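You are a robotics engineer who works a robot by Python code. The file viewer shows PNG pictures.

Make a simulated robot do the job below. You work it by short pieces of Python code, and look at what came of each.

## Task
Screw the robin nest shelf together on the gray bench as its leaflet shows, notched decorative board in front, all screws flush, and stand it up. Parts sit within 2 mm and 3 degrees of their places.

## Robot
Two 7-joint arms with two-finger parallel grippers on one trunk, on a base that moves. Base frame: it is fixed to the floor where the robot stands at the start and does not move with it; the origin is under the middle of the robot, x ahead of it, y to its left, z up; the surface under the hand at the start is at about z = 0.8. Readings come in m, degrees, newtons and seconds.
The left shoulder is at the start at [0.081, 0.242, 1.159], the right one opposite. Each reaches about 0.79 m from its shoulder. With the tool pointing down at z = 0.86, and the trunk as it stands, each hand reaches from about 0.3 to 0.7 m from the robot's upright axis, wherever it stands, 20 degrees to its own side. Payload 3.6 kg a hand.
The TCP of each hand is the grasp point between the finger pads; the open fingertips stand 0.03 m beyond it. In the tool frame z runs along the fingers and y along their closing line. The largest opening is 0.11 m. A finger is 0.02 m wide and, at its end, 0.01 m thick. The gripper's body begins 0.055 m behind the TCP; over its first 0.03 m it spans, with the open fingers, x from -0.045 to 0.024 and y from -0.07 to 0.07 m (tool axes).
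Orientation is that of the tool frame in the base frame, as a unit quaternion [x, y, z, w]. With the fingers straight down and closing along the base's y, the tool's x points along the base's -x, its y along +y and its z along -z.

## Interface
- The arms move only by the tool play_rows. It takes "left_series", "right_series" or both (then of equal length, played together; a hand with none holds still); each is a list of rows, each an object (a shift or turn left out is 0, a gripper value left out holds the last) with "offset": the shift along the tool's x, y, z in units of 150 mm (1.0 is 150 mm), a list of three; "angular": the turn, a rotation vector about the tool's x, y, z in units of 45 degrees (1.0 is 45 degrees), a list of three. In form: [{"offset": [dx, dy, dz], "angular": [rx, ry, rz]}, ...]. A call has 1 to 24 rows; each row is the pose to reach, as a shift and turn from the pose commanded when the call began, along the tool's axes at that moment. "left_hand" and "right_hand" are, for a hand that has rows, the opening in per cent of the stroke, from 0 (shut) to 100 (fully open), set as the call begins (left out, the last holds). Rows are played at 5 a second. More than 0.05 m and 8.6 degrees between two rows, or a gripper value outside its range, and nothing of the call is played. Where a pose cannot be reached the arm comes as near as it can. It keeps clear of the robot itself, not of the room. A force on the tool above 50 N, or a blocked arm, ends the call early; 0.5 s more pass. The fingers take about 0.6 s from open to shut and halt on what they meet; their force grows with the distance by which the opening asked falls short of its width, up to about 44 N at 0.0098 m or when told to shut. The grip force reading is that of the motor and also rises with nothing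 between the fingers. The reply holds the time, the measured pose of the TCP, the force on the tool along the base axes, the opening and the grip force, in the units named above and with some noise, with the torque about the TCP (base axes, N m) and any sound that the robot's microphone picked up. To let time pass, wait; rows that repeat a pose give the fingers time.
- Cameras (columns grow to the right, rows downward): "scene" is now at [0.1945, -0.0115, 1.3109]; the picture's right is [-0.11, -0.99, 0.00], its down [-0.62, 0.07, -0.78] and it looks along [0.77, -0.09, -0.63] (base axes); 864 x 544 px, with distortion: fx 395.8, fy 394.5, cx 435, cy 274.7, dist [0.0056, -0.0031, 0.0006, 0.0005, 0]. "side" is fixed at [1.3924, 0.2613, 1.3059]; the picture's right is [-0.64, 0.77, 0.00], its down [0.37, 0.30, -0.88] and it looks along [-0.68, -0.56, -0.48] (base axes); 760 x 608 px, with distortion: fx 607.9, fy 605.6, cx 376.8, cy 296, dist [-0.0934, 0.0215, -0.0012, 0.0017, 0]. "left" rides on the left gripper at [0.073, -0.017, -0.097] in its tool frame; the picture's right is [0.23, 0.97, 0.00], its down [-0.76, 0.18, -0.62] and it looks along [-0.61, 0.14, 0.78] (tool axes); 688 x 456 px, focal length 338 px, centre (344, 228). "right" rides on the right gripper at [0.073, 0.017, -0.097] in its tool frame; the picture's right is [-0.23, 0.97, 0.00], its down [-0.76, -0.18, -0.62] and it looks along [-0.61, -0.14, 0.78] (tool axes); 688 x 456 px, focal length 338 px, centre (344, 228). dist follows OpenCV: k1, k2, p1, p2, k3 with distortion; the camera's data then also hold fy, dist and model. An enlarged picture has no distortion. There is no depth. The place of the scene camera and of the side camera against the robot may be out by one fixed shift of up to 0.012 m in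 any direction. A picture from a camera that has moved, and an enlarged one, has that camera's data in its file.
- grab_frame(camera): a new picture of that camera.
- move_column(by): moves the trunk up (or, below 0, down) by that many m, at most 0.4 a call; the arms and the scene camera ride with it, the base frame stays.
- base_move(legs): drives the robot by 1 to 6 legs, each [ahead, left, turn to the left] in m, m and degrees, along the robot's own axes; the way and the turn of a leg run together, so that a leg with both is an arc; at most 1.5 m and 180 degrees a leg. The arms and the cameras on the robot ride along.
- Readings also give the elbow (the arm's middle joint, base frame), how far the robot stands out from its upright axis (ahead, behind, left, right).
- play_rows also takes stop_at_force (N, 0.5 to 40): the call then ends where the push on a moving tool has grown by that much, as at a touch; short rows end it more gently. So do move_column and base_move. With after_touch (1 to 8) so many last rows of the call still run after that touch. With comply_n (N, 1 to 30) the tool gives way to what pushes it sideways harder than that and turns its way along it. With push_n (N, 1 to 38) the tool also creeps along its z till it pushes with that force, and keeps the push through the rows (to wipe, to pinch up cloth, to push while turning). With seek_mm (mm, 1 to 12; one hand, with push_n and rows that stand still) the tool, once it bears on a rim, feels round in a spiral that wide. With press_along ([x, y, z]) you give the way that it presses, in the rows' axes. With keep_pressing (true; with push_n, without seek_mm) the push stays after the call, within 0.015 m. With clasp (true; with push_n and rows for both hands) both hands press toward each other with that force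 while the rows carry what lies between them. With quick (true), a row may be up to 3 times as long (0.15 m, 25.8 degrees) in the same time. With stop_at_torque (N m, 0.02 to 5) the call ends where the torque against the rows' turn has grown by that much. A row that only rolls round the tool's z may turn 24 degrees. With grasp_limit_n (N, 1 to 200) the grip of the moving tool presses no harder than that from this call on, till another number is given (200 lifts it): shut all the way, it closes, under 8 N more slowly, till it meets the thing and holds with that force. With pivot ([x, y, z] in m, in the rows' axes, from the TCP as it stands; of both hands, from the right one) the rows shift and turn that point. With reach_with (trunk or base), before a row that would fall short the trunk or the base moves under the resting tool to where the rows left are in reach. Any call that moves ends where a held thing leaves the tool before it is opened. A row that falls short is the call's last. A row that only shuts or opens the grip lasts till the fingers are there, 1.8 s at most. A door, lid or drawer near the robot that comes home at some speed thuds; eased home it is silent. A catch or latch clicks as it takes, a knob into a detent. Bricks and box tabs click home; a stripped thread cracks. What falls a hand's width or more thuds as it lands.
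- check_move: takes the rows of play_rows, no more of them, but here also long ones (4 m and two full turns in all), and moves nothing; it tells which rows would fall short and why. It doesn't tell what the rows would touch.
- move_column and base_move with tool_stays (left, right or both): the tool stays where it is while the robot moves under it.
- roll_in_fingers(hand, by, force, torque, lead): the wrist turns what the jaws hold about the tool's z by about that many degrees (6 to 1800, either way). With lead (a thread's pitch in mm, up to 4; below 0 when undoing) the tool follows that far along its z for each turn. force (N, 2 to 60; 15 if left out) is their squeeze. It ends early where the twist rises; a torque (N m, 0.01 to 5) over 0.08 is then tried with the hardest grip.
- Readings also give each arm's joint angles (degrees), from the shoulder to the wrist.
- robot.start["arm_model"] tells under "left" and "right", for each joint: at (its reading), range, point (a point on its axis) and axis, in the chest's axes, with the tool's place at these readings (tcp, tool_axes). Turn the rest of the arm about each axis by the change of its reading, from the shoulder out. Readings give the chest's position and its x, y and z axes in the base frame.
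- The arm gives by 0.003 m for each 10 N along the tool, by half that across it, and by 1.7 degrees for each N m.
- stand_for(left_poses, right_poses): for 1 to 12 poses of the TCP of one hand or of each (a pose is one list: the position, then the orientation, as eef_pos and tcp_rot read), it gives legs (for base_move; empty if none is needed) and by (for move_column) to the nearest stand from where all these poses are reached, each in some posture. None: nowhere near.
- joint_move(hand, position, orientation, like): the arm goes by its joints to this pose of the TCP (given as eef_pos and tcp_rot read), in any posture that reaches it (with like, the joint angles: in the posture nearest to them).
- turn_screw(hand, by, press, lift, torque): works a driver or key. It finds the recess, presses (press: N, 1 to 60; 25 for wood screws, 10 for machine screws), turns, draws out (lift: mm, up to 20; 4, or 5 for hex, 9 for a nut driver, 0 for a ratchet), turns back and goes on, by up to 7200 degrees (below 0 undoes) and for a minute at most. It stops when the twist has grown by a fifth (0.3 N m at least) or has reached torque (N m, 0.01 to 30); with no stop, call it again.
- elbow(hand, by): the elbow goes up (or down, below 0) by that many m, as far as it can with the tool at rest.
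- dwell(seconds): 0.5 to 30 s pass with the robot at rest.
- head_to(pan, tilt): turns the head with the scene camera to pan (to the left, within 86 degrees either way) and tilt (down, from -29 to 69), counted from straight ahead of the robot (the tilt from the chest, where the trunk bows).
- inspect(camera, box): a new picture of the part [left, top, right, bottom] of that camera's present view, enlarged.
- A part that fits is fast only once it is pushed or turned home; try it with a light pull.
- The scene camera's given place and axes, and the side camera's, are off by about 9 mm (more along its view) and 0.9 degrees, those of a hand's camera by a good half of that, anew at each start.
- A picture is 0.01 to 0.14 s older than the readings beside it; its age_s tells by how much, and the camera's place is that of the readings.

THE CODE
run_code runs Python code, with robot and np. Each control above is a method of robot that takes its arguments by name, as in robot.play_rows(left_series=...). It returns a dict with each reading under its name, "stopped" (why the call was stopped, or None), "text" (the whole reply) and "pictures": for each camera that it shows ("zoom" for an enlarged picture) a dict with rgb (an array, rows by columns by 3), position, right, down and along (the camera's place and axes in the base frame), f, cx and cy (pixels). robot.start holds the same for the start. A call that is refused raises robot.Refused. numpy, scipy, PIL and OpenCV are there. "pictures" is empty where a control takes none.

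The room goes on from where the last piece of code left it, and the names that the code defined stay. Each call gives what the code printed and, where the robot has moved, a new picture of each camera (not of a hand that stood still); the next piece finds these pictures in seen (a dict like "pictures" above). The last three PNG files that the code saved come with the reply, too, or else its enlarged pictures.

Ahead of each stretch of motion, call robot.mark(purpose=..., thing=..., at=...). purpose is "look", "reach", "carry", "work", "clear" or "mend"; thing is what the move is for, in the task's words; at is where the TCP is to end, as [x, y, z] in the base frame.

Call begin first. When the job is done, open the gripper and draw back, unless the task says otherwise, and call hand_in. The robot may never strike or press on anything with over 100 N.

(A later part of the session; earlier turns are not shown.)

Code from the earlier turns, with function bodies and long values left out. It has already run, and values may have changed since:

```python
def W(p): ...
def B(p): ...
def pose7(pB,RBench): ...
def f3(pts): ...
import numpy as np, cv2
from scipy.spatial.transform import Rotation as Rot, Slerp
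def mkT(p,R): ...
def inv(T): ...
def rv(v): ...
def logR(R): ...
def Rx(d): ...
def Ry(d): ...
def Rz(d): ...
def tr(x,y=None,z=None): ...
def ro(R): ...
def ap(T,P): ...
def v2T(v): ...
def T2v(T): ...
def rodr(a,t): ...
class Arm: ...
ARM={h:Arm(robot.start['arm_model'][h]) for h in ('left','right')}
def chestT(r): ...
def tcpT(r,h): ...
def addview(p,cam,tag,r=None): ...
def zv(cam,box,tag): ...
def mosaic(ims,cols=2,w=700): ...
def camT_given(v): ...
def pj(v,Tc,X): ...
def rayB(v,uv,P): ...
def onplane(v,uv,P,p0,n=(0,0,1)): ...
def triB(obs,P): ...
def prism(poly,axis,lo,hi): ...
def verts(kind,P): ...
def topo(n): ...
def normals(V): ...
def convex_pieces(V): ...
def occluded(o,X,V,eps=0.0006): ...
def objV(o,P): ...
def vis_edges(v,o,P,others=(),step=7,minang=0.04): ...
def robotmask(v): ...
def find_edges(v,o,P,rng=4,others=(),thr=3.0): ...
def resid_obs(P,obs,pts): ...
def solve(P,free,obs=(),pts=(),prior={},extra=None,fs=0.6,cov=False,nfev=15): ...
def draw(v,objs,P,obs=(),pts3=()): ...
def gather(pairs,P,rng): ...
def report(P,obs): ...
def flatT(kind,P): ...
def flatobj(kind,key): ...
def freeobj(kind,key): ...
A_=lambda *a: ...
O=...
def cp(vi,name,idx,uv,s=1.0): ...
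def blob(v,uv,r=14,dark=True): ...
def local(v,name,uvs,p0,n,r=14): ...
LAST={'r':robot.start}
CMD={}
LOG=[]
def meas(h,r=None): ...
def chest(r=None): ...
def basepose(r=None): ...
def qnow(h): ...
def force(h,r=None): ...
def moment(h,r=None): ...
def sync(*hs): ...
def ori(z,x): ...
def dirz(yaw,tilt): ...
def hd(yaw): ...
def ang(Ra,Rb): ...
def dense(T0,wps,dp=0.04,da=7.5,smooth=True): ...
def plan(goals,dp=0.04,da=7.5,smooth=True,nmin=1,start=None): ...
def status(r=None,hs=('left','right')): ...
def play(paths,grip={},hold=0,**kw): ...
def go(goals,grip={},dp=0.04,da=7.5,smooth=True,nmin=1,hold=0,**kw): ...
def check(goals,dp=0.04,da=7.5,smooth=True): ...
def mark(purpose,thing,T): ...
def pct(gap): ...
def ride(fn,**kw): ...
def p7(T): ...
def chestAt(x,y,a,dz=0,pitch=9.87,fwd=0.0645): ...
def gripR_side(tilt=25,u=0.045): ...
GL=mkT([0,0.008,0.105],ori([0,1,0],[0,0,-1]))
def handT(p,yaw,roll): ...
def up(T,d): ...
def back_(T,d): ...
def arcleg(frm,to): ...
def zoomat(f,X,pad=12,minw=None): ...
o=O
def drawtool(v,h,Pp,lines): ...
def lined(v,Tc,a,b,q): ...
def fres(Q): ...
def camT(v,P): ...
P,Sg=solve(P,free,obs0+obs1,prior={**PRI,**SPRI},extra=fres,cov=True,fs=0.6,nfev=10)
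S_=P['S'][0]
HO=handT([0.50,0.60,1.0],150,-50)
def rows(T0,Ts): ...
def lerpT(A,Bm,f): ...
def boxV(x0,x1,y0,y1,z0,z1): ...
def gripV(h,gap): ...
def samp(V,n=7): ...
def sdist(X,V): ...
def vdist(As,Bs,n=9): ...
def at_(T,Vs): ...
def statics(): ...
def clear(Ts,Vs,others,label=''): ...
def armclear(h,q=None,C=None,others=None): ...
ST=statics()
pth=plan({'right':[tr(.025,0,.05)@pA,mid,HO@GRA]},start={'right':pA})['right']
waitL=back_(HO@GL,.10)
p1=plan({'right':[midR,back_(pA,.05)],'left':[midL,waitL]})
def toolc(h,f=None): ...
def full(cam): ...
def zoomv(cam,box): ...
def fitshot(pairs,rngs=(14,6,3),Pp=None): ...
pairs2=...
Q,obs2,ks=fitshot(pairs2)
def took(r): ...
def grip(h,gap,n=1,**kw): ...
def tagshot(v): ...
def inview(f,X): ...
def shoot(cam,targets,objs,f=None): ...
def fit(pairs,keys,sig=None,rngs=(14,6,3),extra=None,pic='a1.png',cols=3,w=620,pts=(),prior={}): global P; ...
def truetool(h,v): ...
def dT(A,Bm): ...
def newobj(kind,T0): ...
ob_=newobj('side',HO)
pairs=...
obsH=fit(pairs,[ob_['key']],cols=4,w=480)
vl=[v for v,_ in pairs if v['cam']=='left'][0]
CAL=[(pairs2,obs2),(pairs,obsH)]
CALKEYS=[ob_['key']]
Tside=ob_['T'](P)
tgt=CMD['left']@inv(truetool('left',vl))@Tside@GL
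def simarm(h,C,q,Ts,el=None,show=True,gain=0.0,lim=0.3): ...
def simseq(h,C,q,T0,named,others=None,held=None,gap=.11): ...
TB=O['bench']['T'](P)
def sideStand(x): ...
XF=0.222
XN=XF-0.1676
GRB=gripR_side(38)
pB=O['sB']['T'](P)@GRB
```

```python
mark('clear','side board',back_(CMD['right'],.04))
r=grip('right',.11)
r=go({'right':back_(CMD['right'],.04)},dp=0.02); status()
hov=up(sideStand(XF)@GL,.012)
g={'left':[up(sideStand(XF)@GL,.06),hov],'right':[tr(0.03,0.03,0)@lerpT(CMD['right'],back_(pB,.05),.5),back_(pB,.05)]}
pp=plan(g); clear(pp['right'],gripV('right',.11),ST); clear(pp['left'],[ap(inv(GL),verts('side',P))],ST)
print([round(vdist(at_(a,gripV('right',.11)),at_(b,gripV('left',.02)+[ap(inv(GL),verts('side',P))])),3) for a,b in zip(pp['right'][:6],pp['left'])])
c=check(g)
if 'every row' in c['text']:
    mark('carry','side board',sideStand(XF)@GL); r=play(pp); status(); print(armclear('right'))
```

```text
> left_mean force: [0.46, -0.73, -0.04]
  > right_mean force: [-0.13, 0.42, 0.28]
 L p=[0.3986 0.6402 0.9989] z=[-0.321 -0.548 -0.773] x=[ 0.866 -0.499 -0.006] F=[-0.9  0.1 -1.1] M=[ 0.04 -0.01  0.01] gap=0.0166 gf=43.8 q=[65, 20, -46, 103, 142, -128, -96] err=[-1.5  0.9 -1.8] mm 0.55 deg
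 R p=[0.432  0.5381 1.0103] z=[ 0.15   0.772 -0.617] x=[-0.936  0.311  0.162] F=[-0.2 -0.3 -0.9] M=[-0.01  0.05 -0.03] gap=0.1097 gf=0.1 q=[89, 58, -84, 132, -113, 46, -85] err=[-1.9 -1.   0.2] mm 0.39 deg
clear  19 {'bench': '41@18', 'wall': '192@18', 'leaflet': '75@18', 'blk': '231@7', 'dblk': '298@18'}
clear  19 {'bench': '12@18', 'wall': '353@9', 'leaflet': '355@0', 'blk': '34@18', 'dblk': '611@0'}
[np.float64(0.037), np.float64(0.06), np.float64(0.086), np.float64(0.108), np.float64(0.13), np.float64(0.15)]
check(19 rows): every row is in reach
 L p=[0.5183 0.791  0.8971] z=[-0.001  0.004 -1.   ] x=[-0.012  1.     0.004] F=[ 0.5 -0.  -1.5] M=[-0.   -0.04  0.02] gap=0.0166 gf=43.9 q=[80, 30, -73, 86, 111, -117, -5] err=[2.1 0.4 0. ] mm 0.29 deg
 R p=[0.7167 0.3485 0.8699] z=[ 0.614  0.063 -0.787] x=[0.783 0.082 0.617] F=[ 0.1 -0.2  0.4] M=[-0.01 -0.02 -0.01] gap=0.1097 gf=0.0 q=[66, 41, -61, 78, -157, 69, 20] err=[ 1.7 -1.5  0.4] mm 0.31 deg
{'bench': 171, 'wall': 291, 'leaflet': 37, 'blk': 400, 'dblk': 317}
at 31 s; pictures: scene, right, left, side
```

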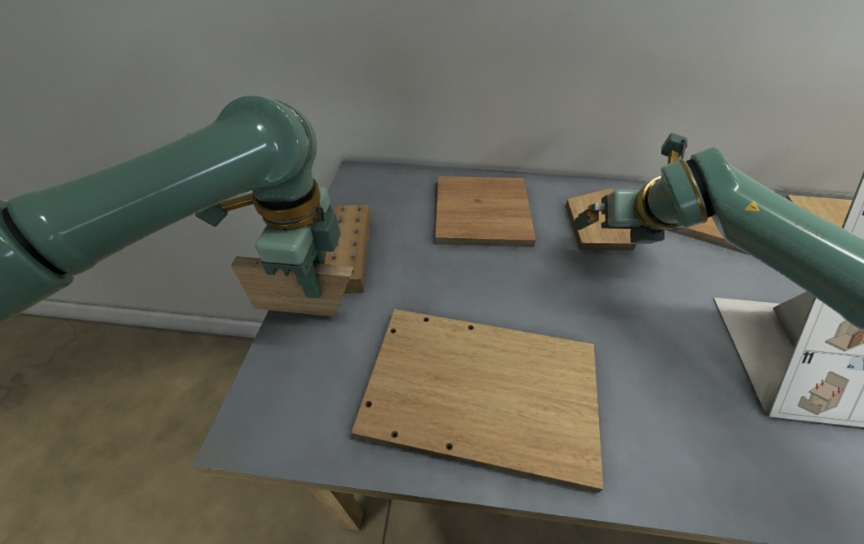

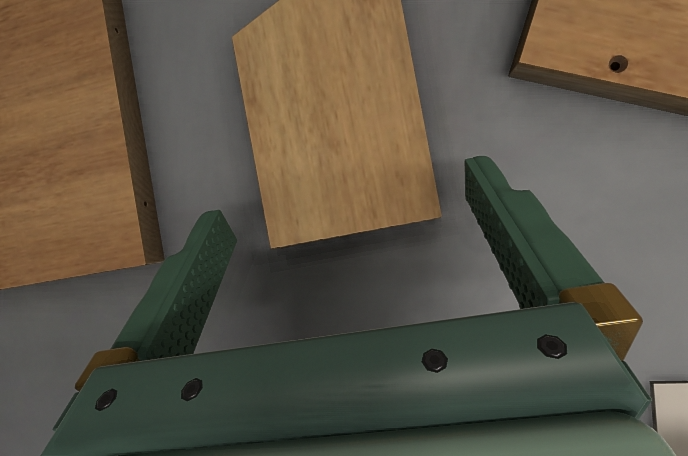

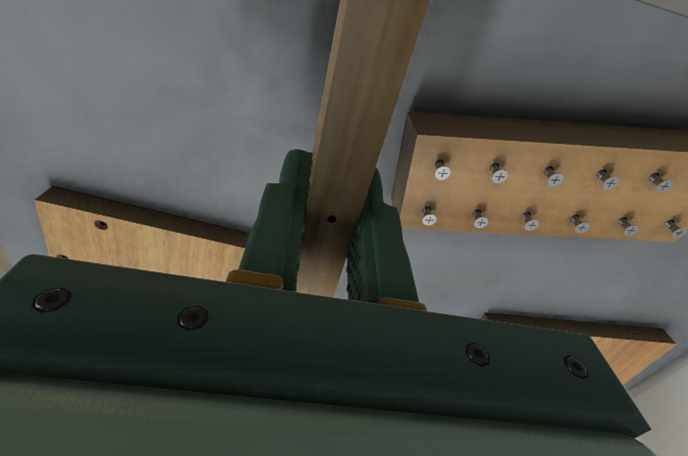

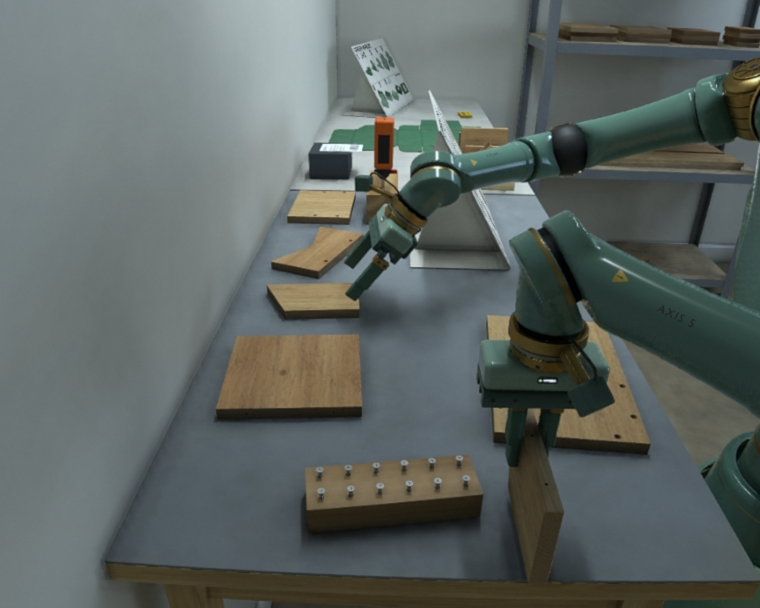

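```python
o1=newobj('side',up(sideStand(XF),.012))
stat=[o['back'],o['floor'],o['sB'],o['blk'],o['front']]
pairs=shoot('scene',[o1,o['floor'],o['back']],[o1]+stat)+shoot('side',[o1],[o1]+stat)+shoot('right',[o['sB'],o['floor'],o['front']],stat)+shoot('left',[o1,o['back'],o['blk']],[o1]+stat)
ob=fit(pairs,[o1['key']],cols=4,w=480); CAL.append((pairs,ob)); CALKEYS.append(o1['key'])
def vof(pairs,c): return [v for v,_ in pairs if v['cam']==c][0]
def errs(pairs):
    for h in ('left','right'):
        if any(v['cam']==h for v,_ in pairs): T=truetool(h,vof(pairs,h)); print(h[0].upper(),'true-cmd',dT(T,CMD[h]),'| true-read',dT(T,meas(h)))
errs(pairs)
print('in hand',dT(inv(o1['T'](P))@truetool('left',vof(pairs,'left')),GL))
```

```text
sc:315/0.18 sc:287/0.10 sc:302/0.10 si:400/0.22 ri:239/0.25 ri:288/0.22 ri:205/0.33 le:281/0.16 le:124/0.15 le:261/0.12
  shot12_scene [ 0.1 -0.1  0.1 -0.  -0.1  0.1] +- [0.2 0.2 0.1 0.2 0.3 0.2]
  shot13_right [-1.8 -1.3  0.1 -1.  -0.6 -3.2] +- [0.1 0.1 0.1 0.6 0.4 0.2]
  shot14_left [ 2.4 -1.2  0.7 -0.5  2.9 -0. ] +- [0.1 0.2 0.1 1.  0.3 0.2]
  side_2 [ 1.87  1.59  0.82  5.87 -1.88  5.04] +- [0.02 0.04 0.06 0.56 0.45 0.33]
L true-cmd dp [1.98 2.51 0.02] mm, dr [ 0.17 -0.    0.08] deg | true-read dp [-0.11  2.14 -0.02] mm, dr [-0.09 -0.04 -0.05] deg
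R true-cmd dp [ 0.5  -0.67 -0.46] mm, dr [ 0.02 -0.04 -0.14] deg | true-read dp [-1.23  0.83 -0.87] mm, dr [0.04 0.07 0.15] deg
in hand dp [-0.03  0.61 -1.15] mm, dr [ 0.17  0.2  -0.11] deg
at 31 s; pictures: a1.png
```

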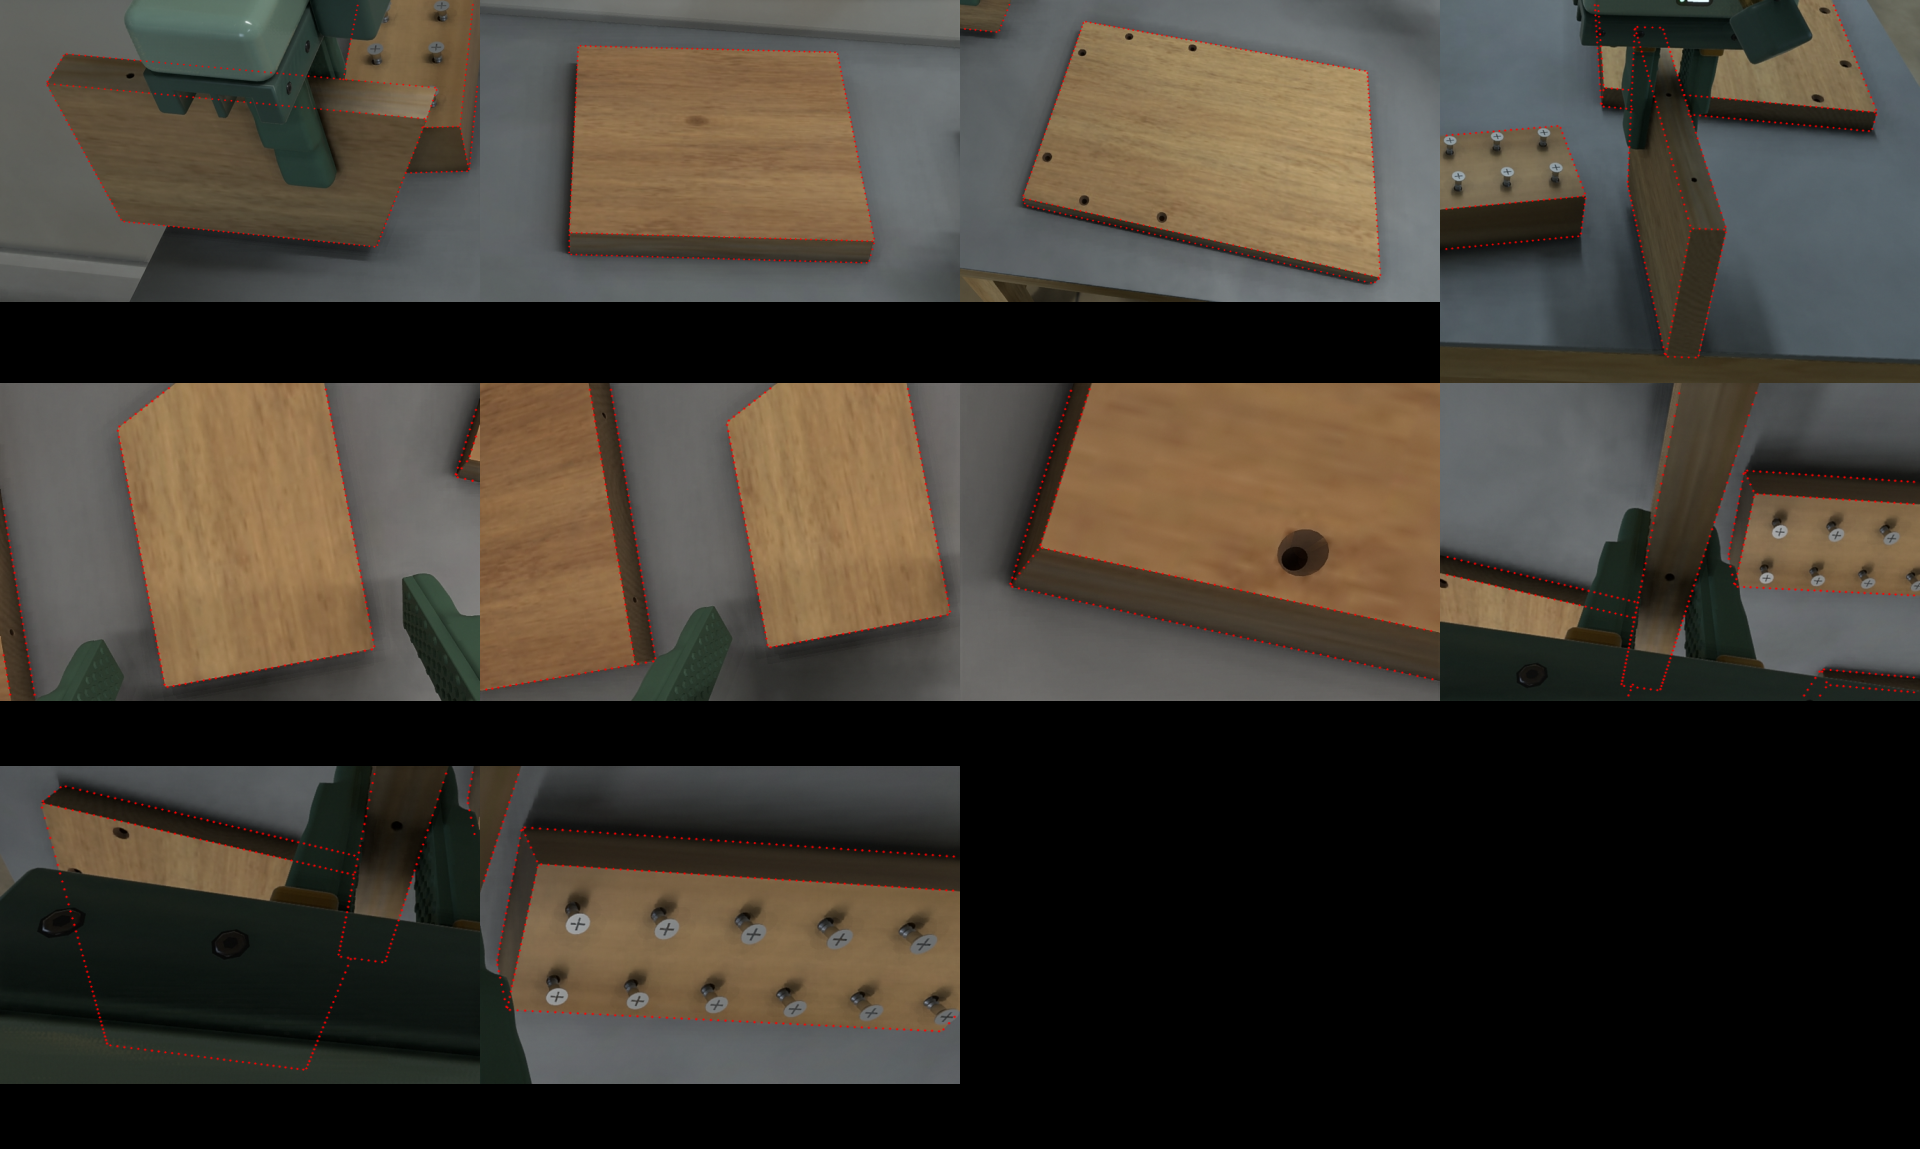

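```python
tgtL=up(sideStand(XF),-0.0003)@inv(o1['T'](P))@CMD['left']
tgtR=pB@inv(truetool('right',vof(pairs,'right')))@CMD['right']
mark('carry','side board',tgtL)
r=go({'left':[up(tgtL,.006),tgtL],'right':tgtR},dp=0.012,smooth=False); status()
r=grip('right',0); status()
o1=newobj('side',sideStand(XF))
pairs=shoot('scene',[o1,o['back']],[o1]+stat)+shoot('side',[o1],[o1]+stat)+shoot('left',[o1,o['blk']],[o1]+stat)
ob=fit(pairs,[o1['key']],pic=None); errs(pairs)
```

```text
L p=[0.5134 0.7906 0.8854] z=[ 0.001 -0.004 -1.   ] x=[-0.002  1.    -0.004] F=[ 1.4  0.5 -0.2] M=[-0.02 -0.03  0.03] gap=0.0166 gf=43.8 q=[77, 30, -72, 87, 110, -117, -6] err=[-0.8  1.3  1.3] mm 0.22 deg
 R p=[0.744  0.3527 0.8319] z=[ 0.614  0.069 -0.786] x=[0.781 0.088 0.618] F=[0.3 0.1 0.1] M=[ 0.02 -0.    0.  ] gap=0.1097 gf=0.1 q=[67, 34, -62, 63, -153, 60, 18] err=[-1.1 -1.3  1.4] mm 0.23 deg
  > left_mean force: [-0.07, 0.0, 0.15]
  > right_mean force: [-0.05, -0.05, -0.15]
 L p=[0.5136 0.7899 0.8864] z=[ 0.001 -0.004 -1.   ] x=[-0.002  1.    -0.004] F=[ 0.1 -0.1 -0.4] M=[-0.04  0.01 -0.01] gap=0.0166 gf=43.7 q=[78, 30, -72, 87, 110, -117, -6] err=[-0.6  0.6  2.3] mm 0.22 deg
 R p=[0.7438 0.3525 0.8319] z=[ 0.614  0.069 -0.786] x=[0.781 0.088 0.618] F=[ 0.9 -0.   0.2] M=[-0.02  0.01 -0.01] gap=0.0948 gf=43.8 q=[67, 34, -62, 63, -153, 60, 18] err=[-1.3 -1.5  1.4] mm 0.23 deg
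sc:295/0.28 sc:304/0.11 si:370/0.24 le:276/0.10 le:271/0.10
  shot15_scene [ 0.7  0.2 -0.1  0.5 -1.   0.3] +- [0.3 0.3 0.1 0.6 0.5 0.2]
  shot16_left [ 1.4 -0.5 -1.2  0.2  0.7 -0.4] +- [0.1 0.2 0.1 1.1 0.5 0.3]
  side_3 [-2.17  0.4   1.57 -3.21 -1.44 -4.33] +- [0.04 0.05 0.07 0.66 0.75 0.42]
L true-cmd dp [-0.44  2.95  2.21] mm, dr [ 0.04 -0.17 -0.14] deg | true-read dp [ 0.13  2.33 -0.04] mm, dr [-0.04 -0.03  0.01] deg
at 34 s; pictures: scene, right, left, side, 147_zoom.png, 149_zoom.png, 150_zoom.png
```

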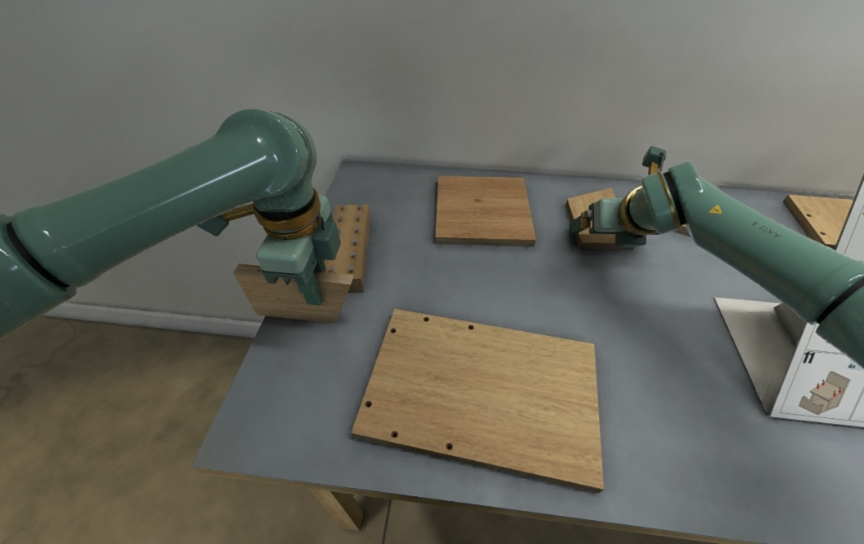

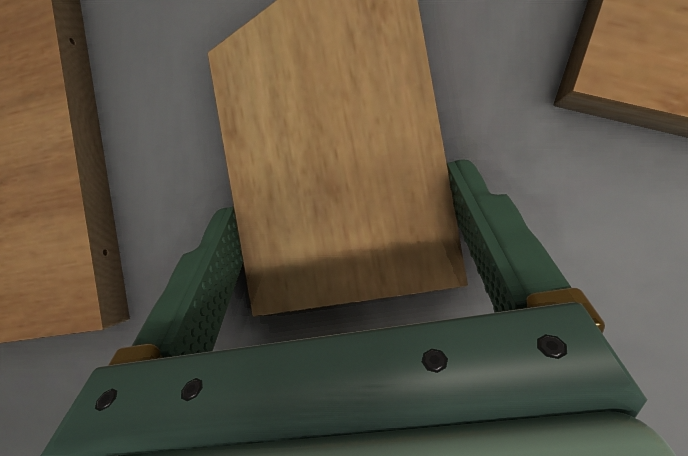

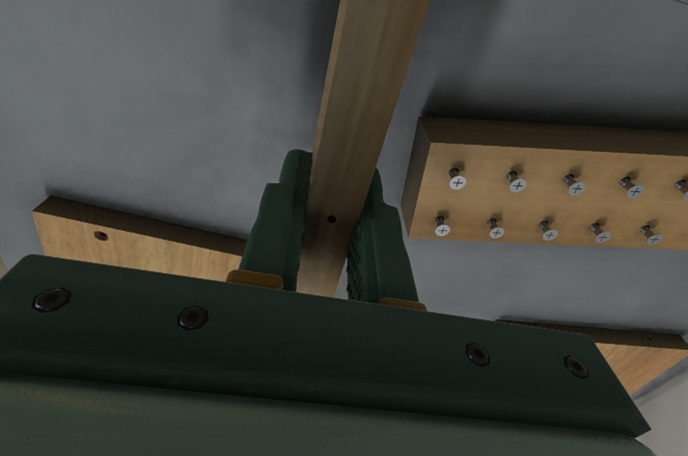

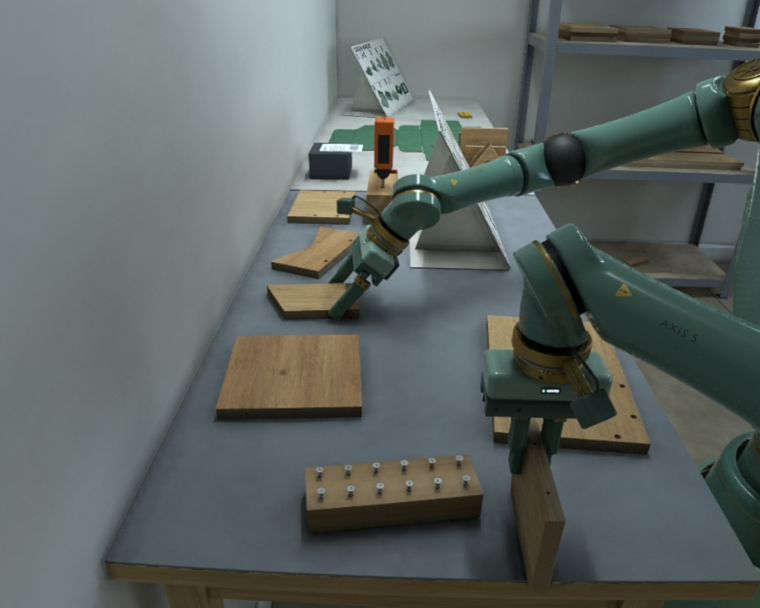

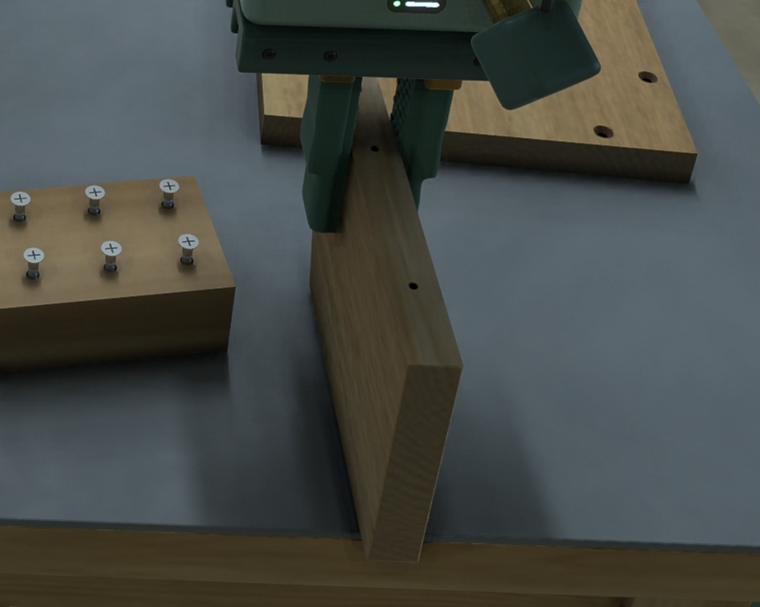

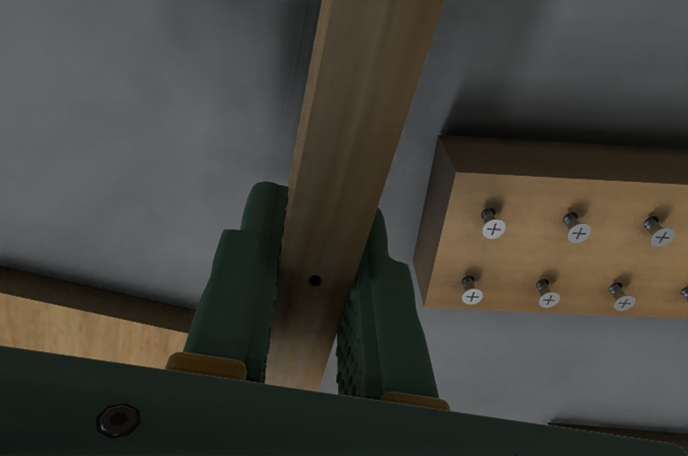

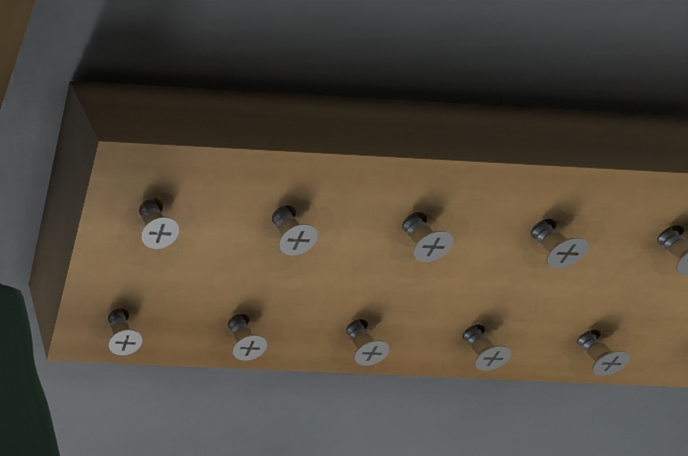

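```python
for r_ in LOG[1:]:
    Cc=chest(r_); print(r_['time_s'],'chest',(Cc[:3,3]*1000).round(1),np.degrees(Rot.from_matrix(Cc[:3,:3]).as_euler('ZYX')).round(2),'base',(basepose(r_)*[1000,1000,1]).round(1),end=' ')
    for h in ('left','right'):
        F=Cc@ARM[h].fk(r_[h+'_joint angles'])[0]; print(h[0],((meas(h,r_)[:3,3]-F[:3,3])*1000).round(1),end=' ')
    print()
print(LAST['r']['text'])
```

```text
7.9 chest [  60.6  564.6 1162.2] [8.38 9.87 0.  ] base [  0.4 555.7   8.2] l [ 0.8 -0.6 -1.6] r [ 1.   0.1 -0.5] 
11.4 chest [  60.8  564.4 1160.3] [ 8.38  9.96 -0.  ] base [  0.4 555.7   8.2] l [ 1.9 -0.7  0.6] r [ 1.2  1.2 -0.3] 
15.0 chest [  61.1  564.  1162.6] [ 8.39  9.81 -0.  ] base [  0.4 555.7   8.2] l [-0.2  0.4 -0.8] r [-0.3  0.1  0.3] 
16.2 chest [  61.1  564.  1162.6] [8.38 9.81 0.  ] base [  0.4 555.7   8.2] l [-0.3  0.3  0.3] r [ 0.3  0.7 -0.7] 
17.8 chest [  61.2  563.8 1162.6] [8.38 9.82 0.01] base [  0.4 555.7   8.2] l [-0.3  0.3  0.2] r [-1.2  0.5 -0.5] 
22.9 chest [  60.7  563.5 1160.6] [ 8.38  9.93 -0.  ] base [  0.4 555.7   8.2] l [ 0.8  0.6 -0.2] r [ 0.3  0.1 -0.3] 
24.4 chest [  60.7  563.4 1160.7] [8.39 9.93 0.  ] base [  0.4 555.7   8.2] l [ 0.1  1.9 -0. ] r [0.1 0.5 0. ] 
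25.3 chest [  60.7  563.4 1160.6] [8.39 9.93 0.  ] base [  0.4 555.7   8.2] l [ 0.   2.3 -0.6] r [0.1 0.5 0.1] 
25.9 chest [  60.5  563.4 1160.7] [8.39 9.93 0.  ] base [  0.4 555.7   8.2] l [ 0.4  2.1 -1.3] r [0.7 1.  0.1] 
26.8 chest [  60.6  563.5 1160.6] [8.39 9.93 0.  ] base [  0.4 555.7   8.2] l [ 0.5  2.  -1.3] r [ 0.4  0.7 -0.5] 
31.1 chest [  61.   564.5 1162.7] [8.39 9.83 0.01] base [  0.4 555.7   8.2] l [ 0.7 -1.  -0.4] r [1.6 0.5 0.8] 
33.2 chest [  60.1  564.1 1161.9] [ 8.39  9.9  -0.  ] base [  0.4 555.7   8.2] l [ 1.2  0.4 -0.3] r [ 1.4 -0.4 -0.9] 
34.3 chest [  60.1  564.1 1161.9] [8.39 9.9  0.  ] base [  0.4 555.7   8.2] l [ 1.2 -0.6 -1.2] r [ 1.2 -0.2 -1.7] 
time_s: 34.3
left_eef_pos: [0.9392, 0.075, 0.8864]
left_tcp_rot: [0.946, 0.323, -0.002, 0.001]
left_wrist_force: [0.0, -0.1, -0.4]
left_mean force: [-0.07, 0.0, 0.15]
left_moment: [-0.02, 0.04, -0.01]
left_finger_gap: 0.0166
left_finger_force: 43.7
left_joint angles: [77.6, 29.8, -71.6, 87.1, 109.7, -117.1, -5.8]
left_elbow: [0.9473, 0.3686, 1.0603]
right_eef_pos: [0.7331, -0.3742, 0.8319]
right_tcp_rot: [0.87, -0.369, 0.301, 0.128]
right_wrist_force: [0.5, -0.7, 0.2]
right_mean force: [-0.05, -0.05, -0.15]
right_moment: [0.0, 0.02, -0.01]
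right_finger_gap: 0.0948
right_finger_force: 43.8
right_joint angles: [67.1, 34.3, -62.3, 63.4, -153.3, 59.8, 17.6]
right_elbow: [0.3924, -0.1677, 1.0216]
right joints allow a turn about the tool's z of: [160.0, -230.0]
trunk travel left (down, up): [-0.275, 0.488]
robot x, y, heading: [0.4405, 0.3387, -44.2]
stands out: [0.735, 0.311, 0.447, 0.47]
chest position: [0.4836, 0.2966, 1.1619]
chest axes: [[0.7085, -0.6845, -0.1719], [0.6948, 0.7192, 0.0], [0.1236, -0.1195, 0.9851]]
head pan, tilt: [-0.1, 48.0]
at 34 s; pictures: none, as the robot has not moved
```

```python
mark('carry','side board',up(CMD['left'],-.003))
c0=CMD['left'].copy()
r=go({'left':up(CMD['left'],-.004)},dp=0.001,stop_at_force=2.5); status(hs=['left']); print(dT(meas('left'),c0))
o1=newobj('side',o1['T'](P))
pairs=shoot('scene',[o1,o['back']],[o1]+stat)+shoot('side',[o1],[o1]+stat)+shoot('left',[o1,o['blk']],[o1]+stat)
ob=fit(pairs,[o1['key']],pic='a1.png'); errs(pairs); print(dT(o1['T'](P),sideStand(XF)))
```

```text
STOPPED: stopped in row 4 (left hand): the force on the tool changed by as much as was asked; the commanded pose now lies on the row's line, as far along as the tool got
  > stopped in row 4 (left hand): the force on the tool changed by as much as was asked; the commanded pose now lies on the row's line, as far along as the tool got
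 L p=[0.5133 0.7915 0.8846] z=[ 0.003 -0.003 -1.   ] x=[-0.002  1.    -0.003] F=[0.7 0.1 2. ] M=[ 0.04 -0.07 -0.03] gap=0.0166 gf=44.1 q=[77, 30, -72, 87, 109, -117, -6] err=[0. 0. 0.] mm 0.00 deg
dp [-0.93  2.29  0.45] mm, dr [ 0.15 -0.29 -0.15] deg
sc:285/0.29 sc:305/0.12 si:371/0.22 le:272/0.11 le:271/0.11
  shot17_scene [ 0.7  0.2 -0.1  0.4 -1.   0.3] +- [0.3 0.3 0.1 0.6 0.5 0.3]
  shot18_left [ 0.3 -0.5  0.1 -1.2  1.8 -1. ] +- [0.1 0.2 0.1 1.1 0.5 0.3]
  side_4 [ 0.08 -0.04 -1.55  2.97 -0.8   0.11] +- [0.04 0.05 0.07 0.68 0.74 0.42]
L true-cmd dp [0.51 0.5  0.16] mm, dr [0.02 0.06 0.  ] deg | true-read dp [0.51 0.5  0.16] mm, dr [0.02 0.06 0.  ] deg
dp [-1.9   0.38 -0.  ] mm, dr [-0.01 -0.13 -0.24] deg
at 36 s; pictures: scene, side, a1.png
```

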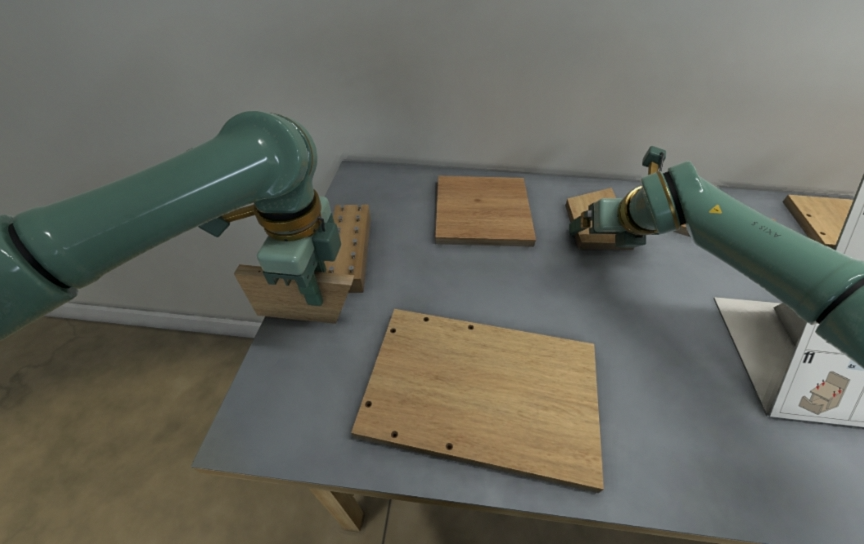

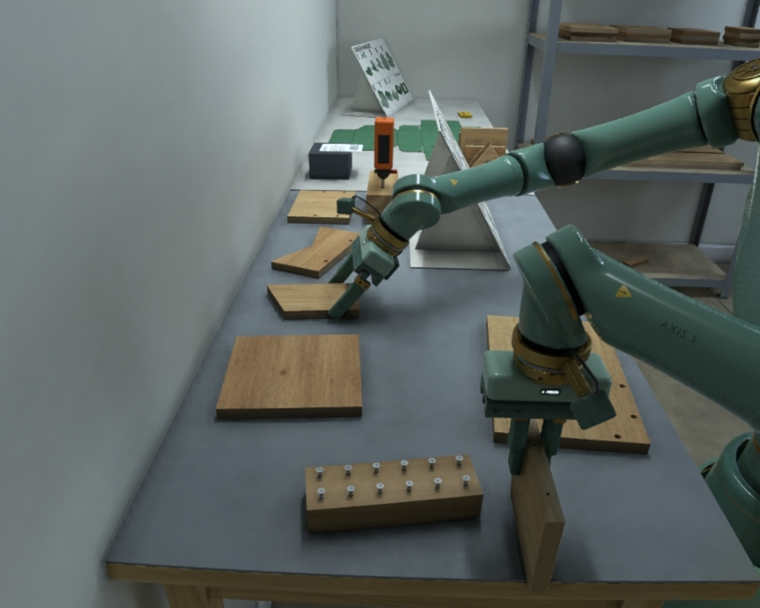

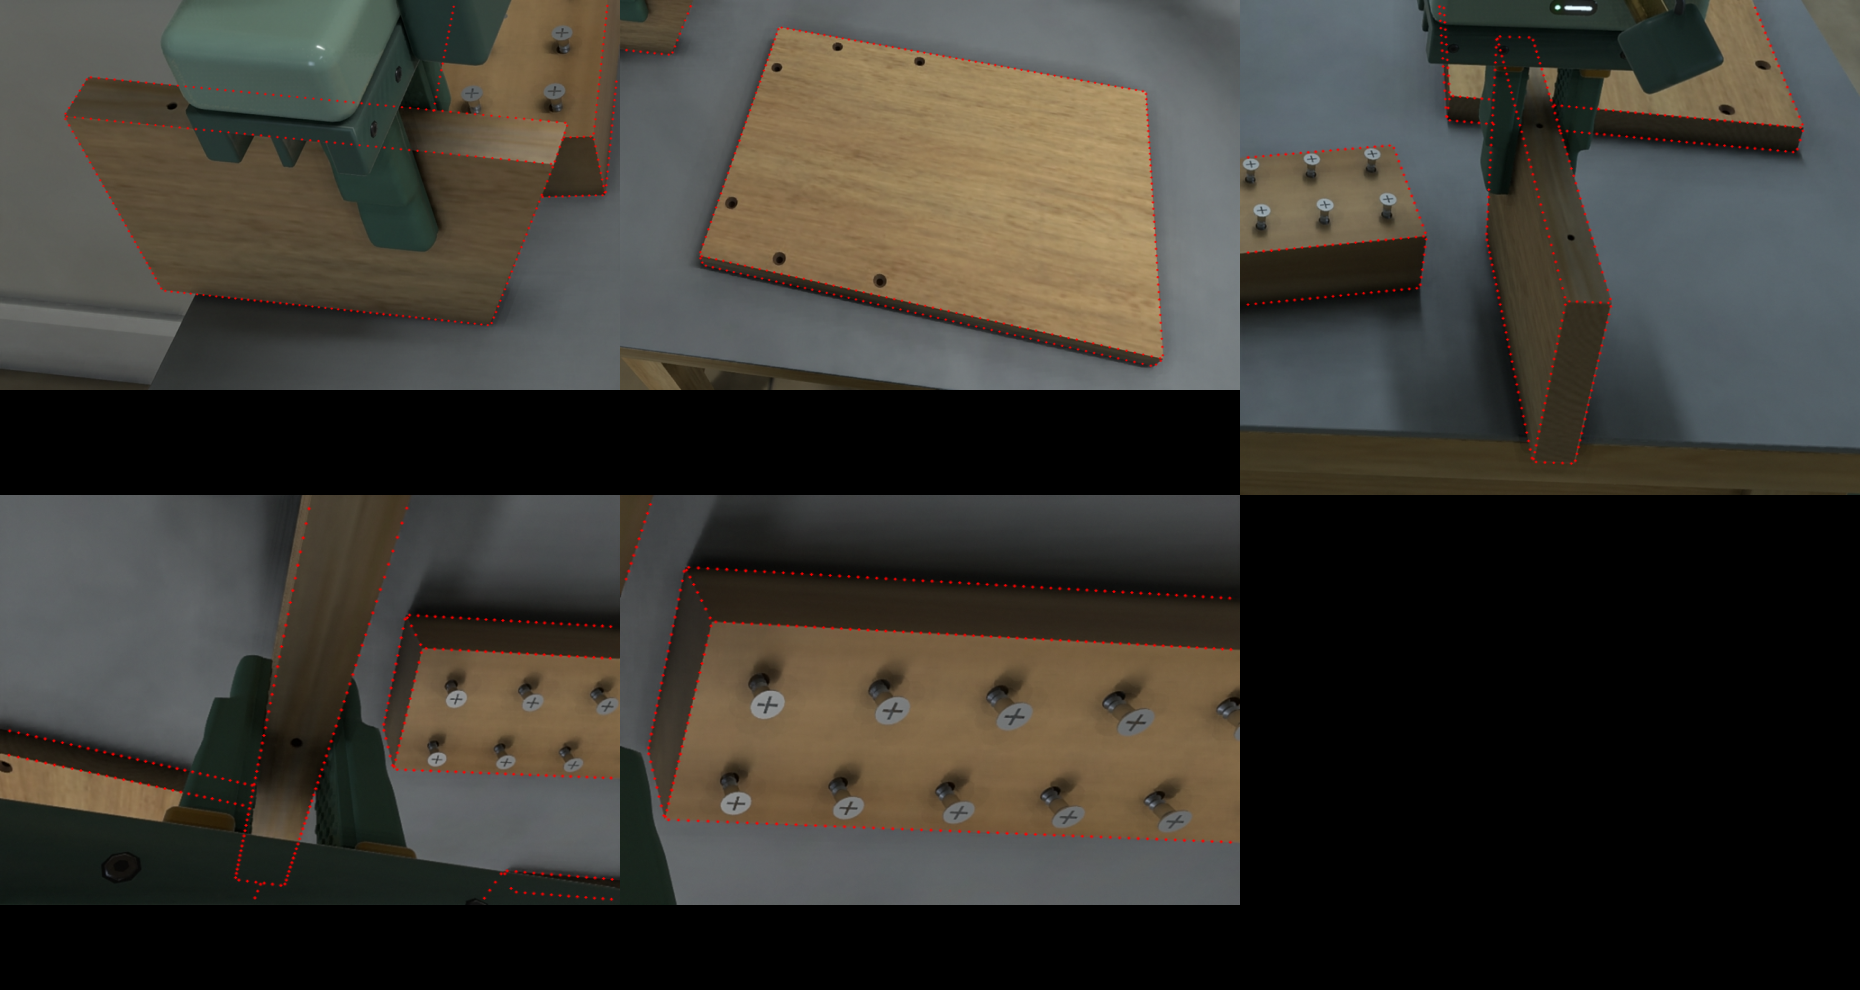

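```python
mark('clear','side board',up(CMD['left'],.06))
r=grip('left',.045)
midB=mkT([0.64,0.54,0.94],lerpT(pB,HO@GRB,.33)[:3,:3])
g={'left':[up(CMD['left'],.07),waitL],'right':[tr(-.01,.01,.05)@CMD['right'],midB,HO@GRB]}
pp=plan(g,dp=.035); sV=[ap(inv(GRB),verts('side',P))]
clear(pp['right'],gripV('right',.095)+sV,dict(ST,floor=[objV(o['floor'],P)])); clear(pp['left'],gripV('left',.045),{'side':[objV(o1,P)]})
print([round(vdist(at_(a,gripV('right',.095)+sV),at_(b,gripV('left',.045))),3) for a,b in zip(pp['right'],pp['left'])][8:])
q,oo=simarm('right',chest(),qnow('right'),pp['right'],lim=.05); print(min(armclear('right',x[0])['leaflet'] for x in oo))
c=check(g)
```

```text
> left_mean force: [0.03, -0.34, 0.7]
  > right_mean force: [0.0, 0.33, -0.1]
clear  22 {'bench': '34@0', 'wall': '62@0', 'leaflet': '81@0', 'blk': '132@11', 'dblk': '313@0', 'floor': '60@2'}
clear  22 {'side': '13@0'}
[np.float64(0.172), np.float64(0.15), np.float64(0.132), np.float64(0.118), np.float64(0.107), np.float64(0.092), np.float64(0.076), np.float64(0.059), np.float64(0.041), np.float64(0.031), np.float64(0.028), np.float64(0.04), np.float64(0.054), np.float64(0.064)]
R err 0.000 end [84, 48, -84, 109, -69, 52, -134] min [70, 36, -94, 68, -158, 19, -134] max [89, 50, -64, 109, -69, 67, 18] elbow [0.36 0.15 1.1 ] wrist [0.49 0.41 1.08]
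40
check(21 rows): every row is in reach
at 36 s; pictures: scene, left, side
```

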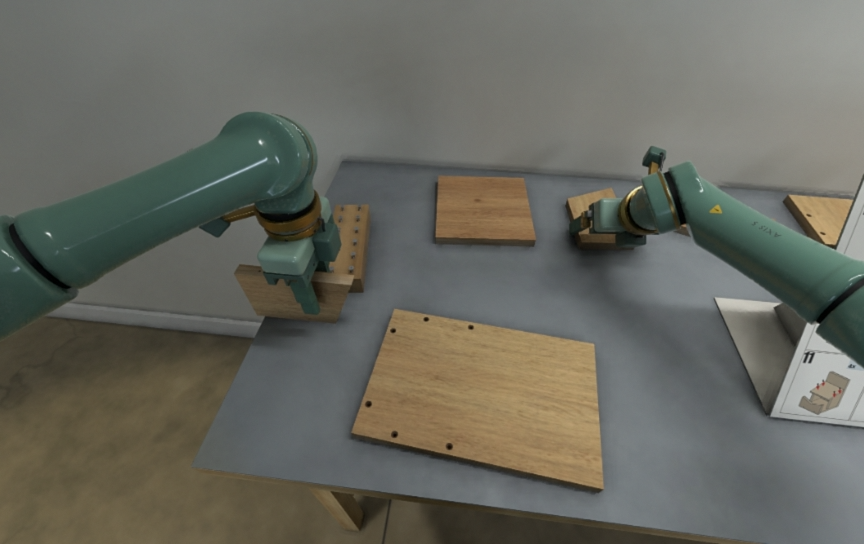

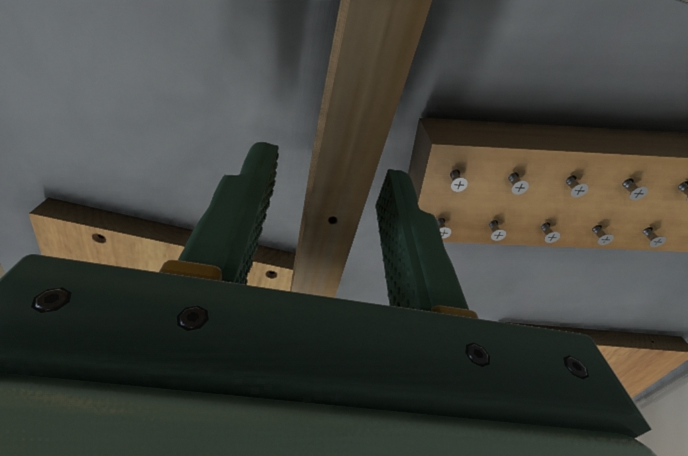

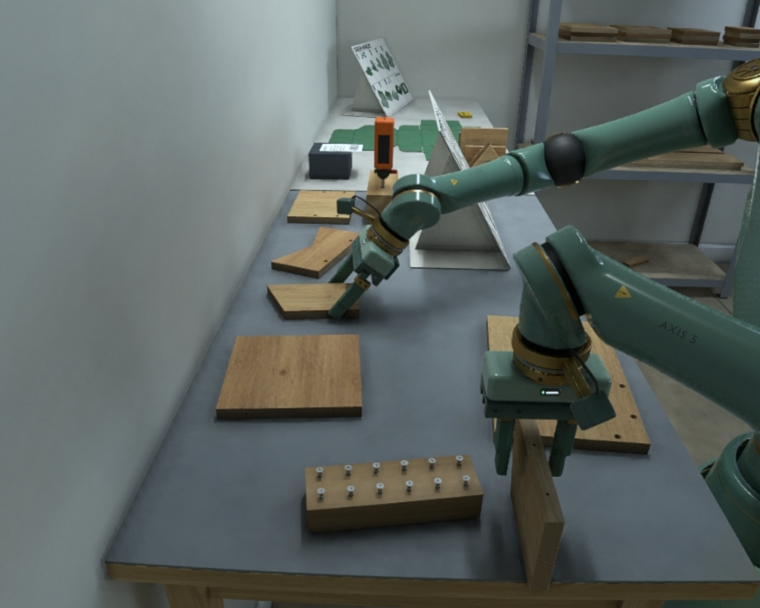

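```python
mark('carry','side board',HO@GRB)
r=play(pp); status()
ob_=newobj('side',HO)
oF=newobj('side',o1['T'](P)); 
stat=[o['back'],o['floor'],o['blk'],o['front']]
pairs=shoot('scene',[ob_,oF,o['back']],[ob_,oF]+stat)+shoot('side',[ob_,oF],[ob_,oF]+stat)+shoot('right',[ob_],[ob_,oF]+stat)+shoot('left',[ob_,o['back']],[ob_,oF]+stat)
ob=fit(pairs,[ob_['key'],oF['key']],cols=4,w=480); errs(pairs); CAL.append((pairs,ob)); CALKEYS+=[ob_['key'],oF['key']]
print('far side',dT(oF['T'](P),sideStand(XF)))
```

```text
L p=[0.4355 0.6977 1.0758] z=[-0.321 -0.563 -0.762] x=[ 0.869 -0.495 -0.001] F=[0.3 0.5 0.1] M=[0.05 0.01 0.02] gap=0.0451 gf=0.0 q=[78, 24, -45, 93, 160, -136, -95] err=[ 0.1 -0.3 -0.2] mm 0.51 deg
 R p=[0.4489 0.5641 0.9854] z=[-0.236  0.83  -0.505] x=[-0.918 -0.019  0.396] F=[-0.2  0.2 -0.6] M=[-0.05  0.01  0.04] gap=0.0948 gf=43.8 q=[79, 48, -78, 110, -74, 56, -133] err=[-0.7 -1.7  1.3] mm 0.29 deg
sc:485/0.15 sc:393/0.18 sc:400/0.16 si:298/0.22 si:511/0.21 ri:242/0.12 le:156/0.16 le:206/0.19
  shot19_scene [ 0.3 -0.4 -0.3 -0.6 -0.1  0.3] +- [0.2 0.1 0.1 0.3 0.2 0.2]
  shot20_right [-1.1 -0.9  0.2 -0.2  1.1 -3.3] +- [0.1 0.1 0.1 0.5 0.4 0.4]
  shot21_left [-0.9  1.   0.8  6.9  0.2  1.2] +- [0.2 0.2 0.4 0.8 0.8 0.5]
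  side_5 [-1.76 -0.02 -0.75  4.37  4.18 -0.68] +- [0.03 0.06 0.04 0.47 0.44 0.41]
  side_6 [ 0.23 -0.    0.09 -0.83  2.4  -0.45] +- [0.03 0.04 0.05 0.47 0.7  0.36]
L true-cmd dp [ 1.15  0.39 -1.04] mm, dr [-0.35 -0.02  0.46] deg | true-read dp [ 1.02  0.67 -0.84] mm, dr [-0.05 -0.26  0.13] deg
R true-cmd dp [-1.23 -2.32  0.5 ] mm, dr [ 0.15 -0.05  0.31] deg | true-read dp [-0.52 -0.59 -0.75] mm, dr [ 0.05 -0.1   0.04] deg
far side dp [-1.53  0.42  0.03] mm, dr [-0.06  0.01 -0.27] deg
at 41 s; pictures: scene, right, left, side, a1.png
```

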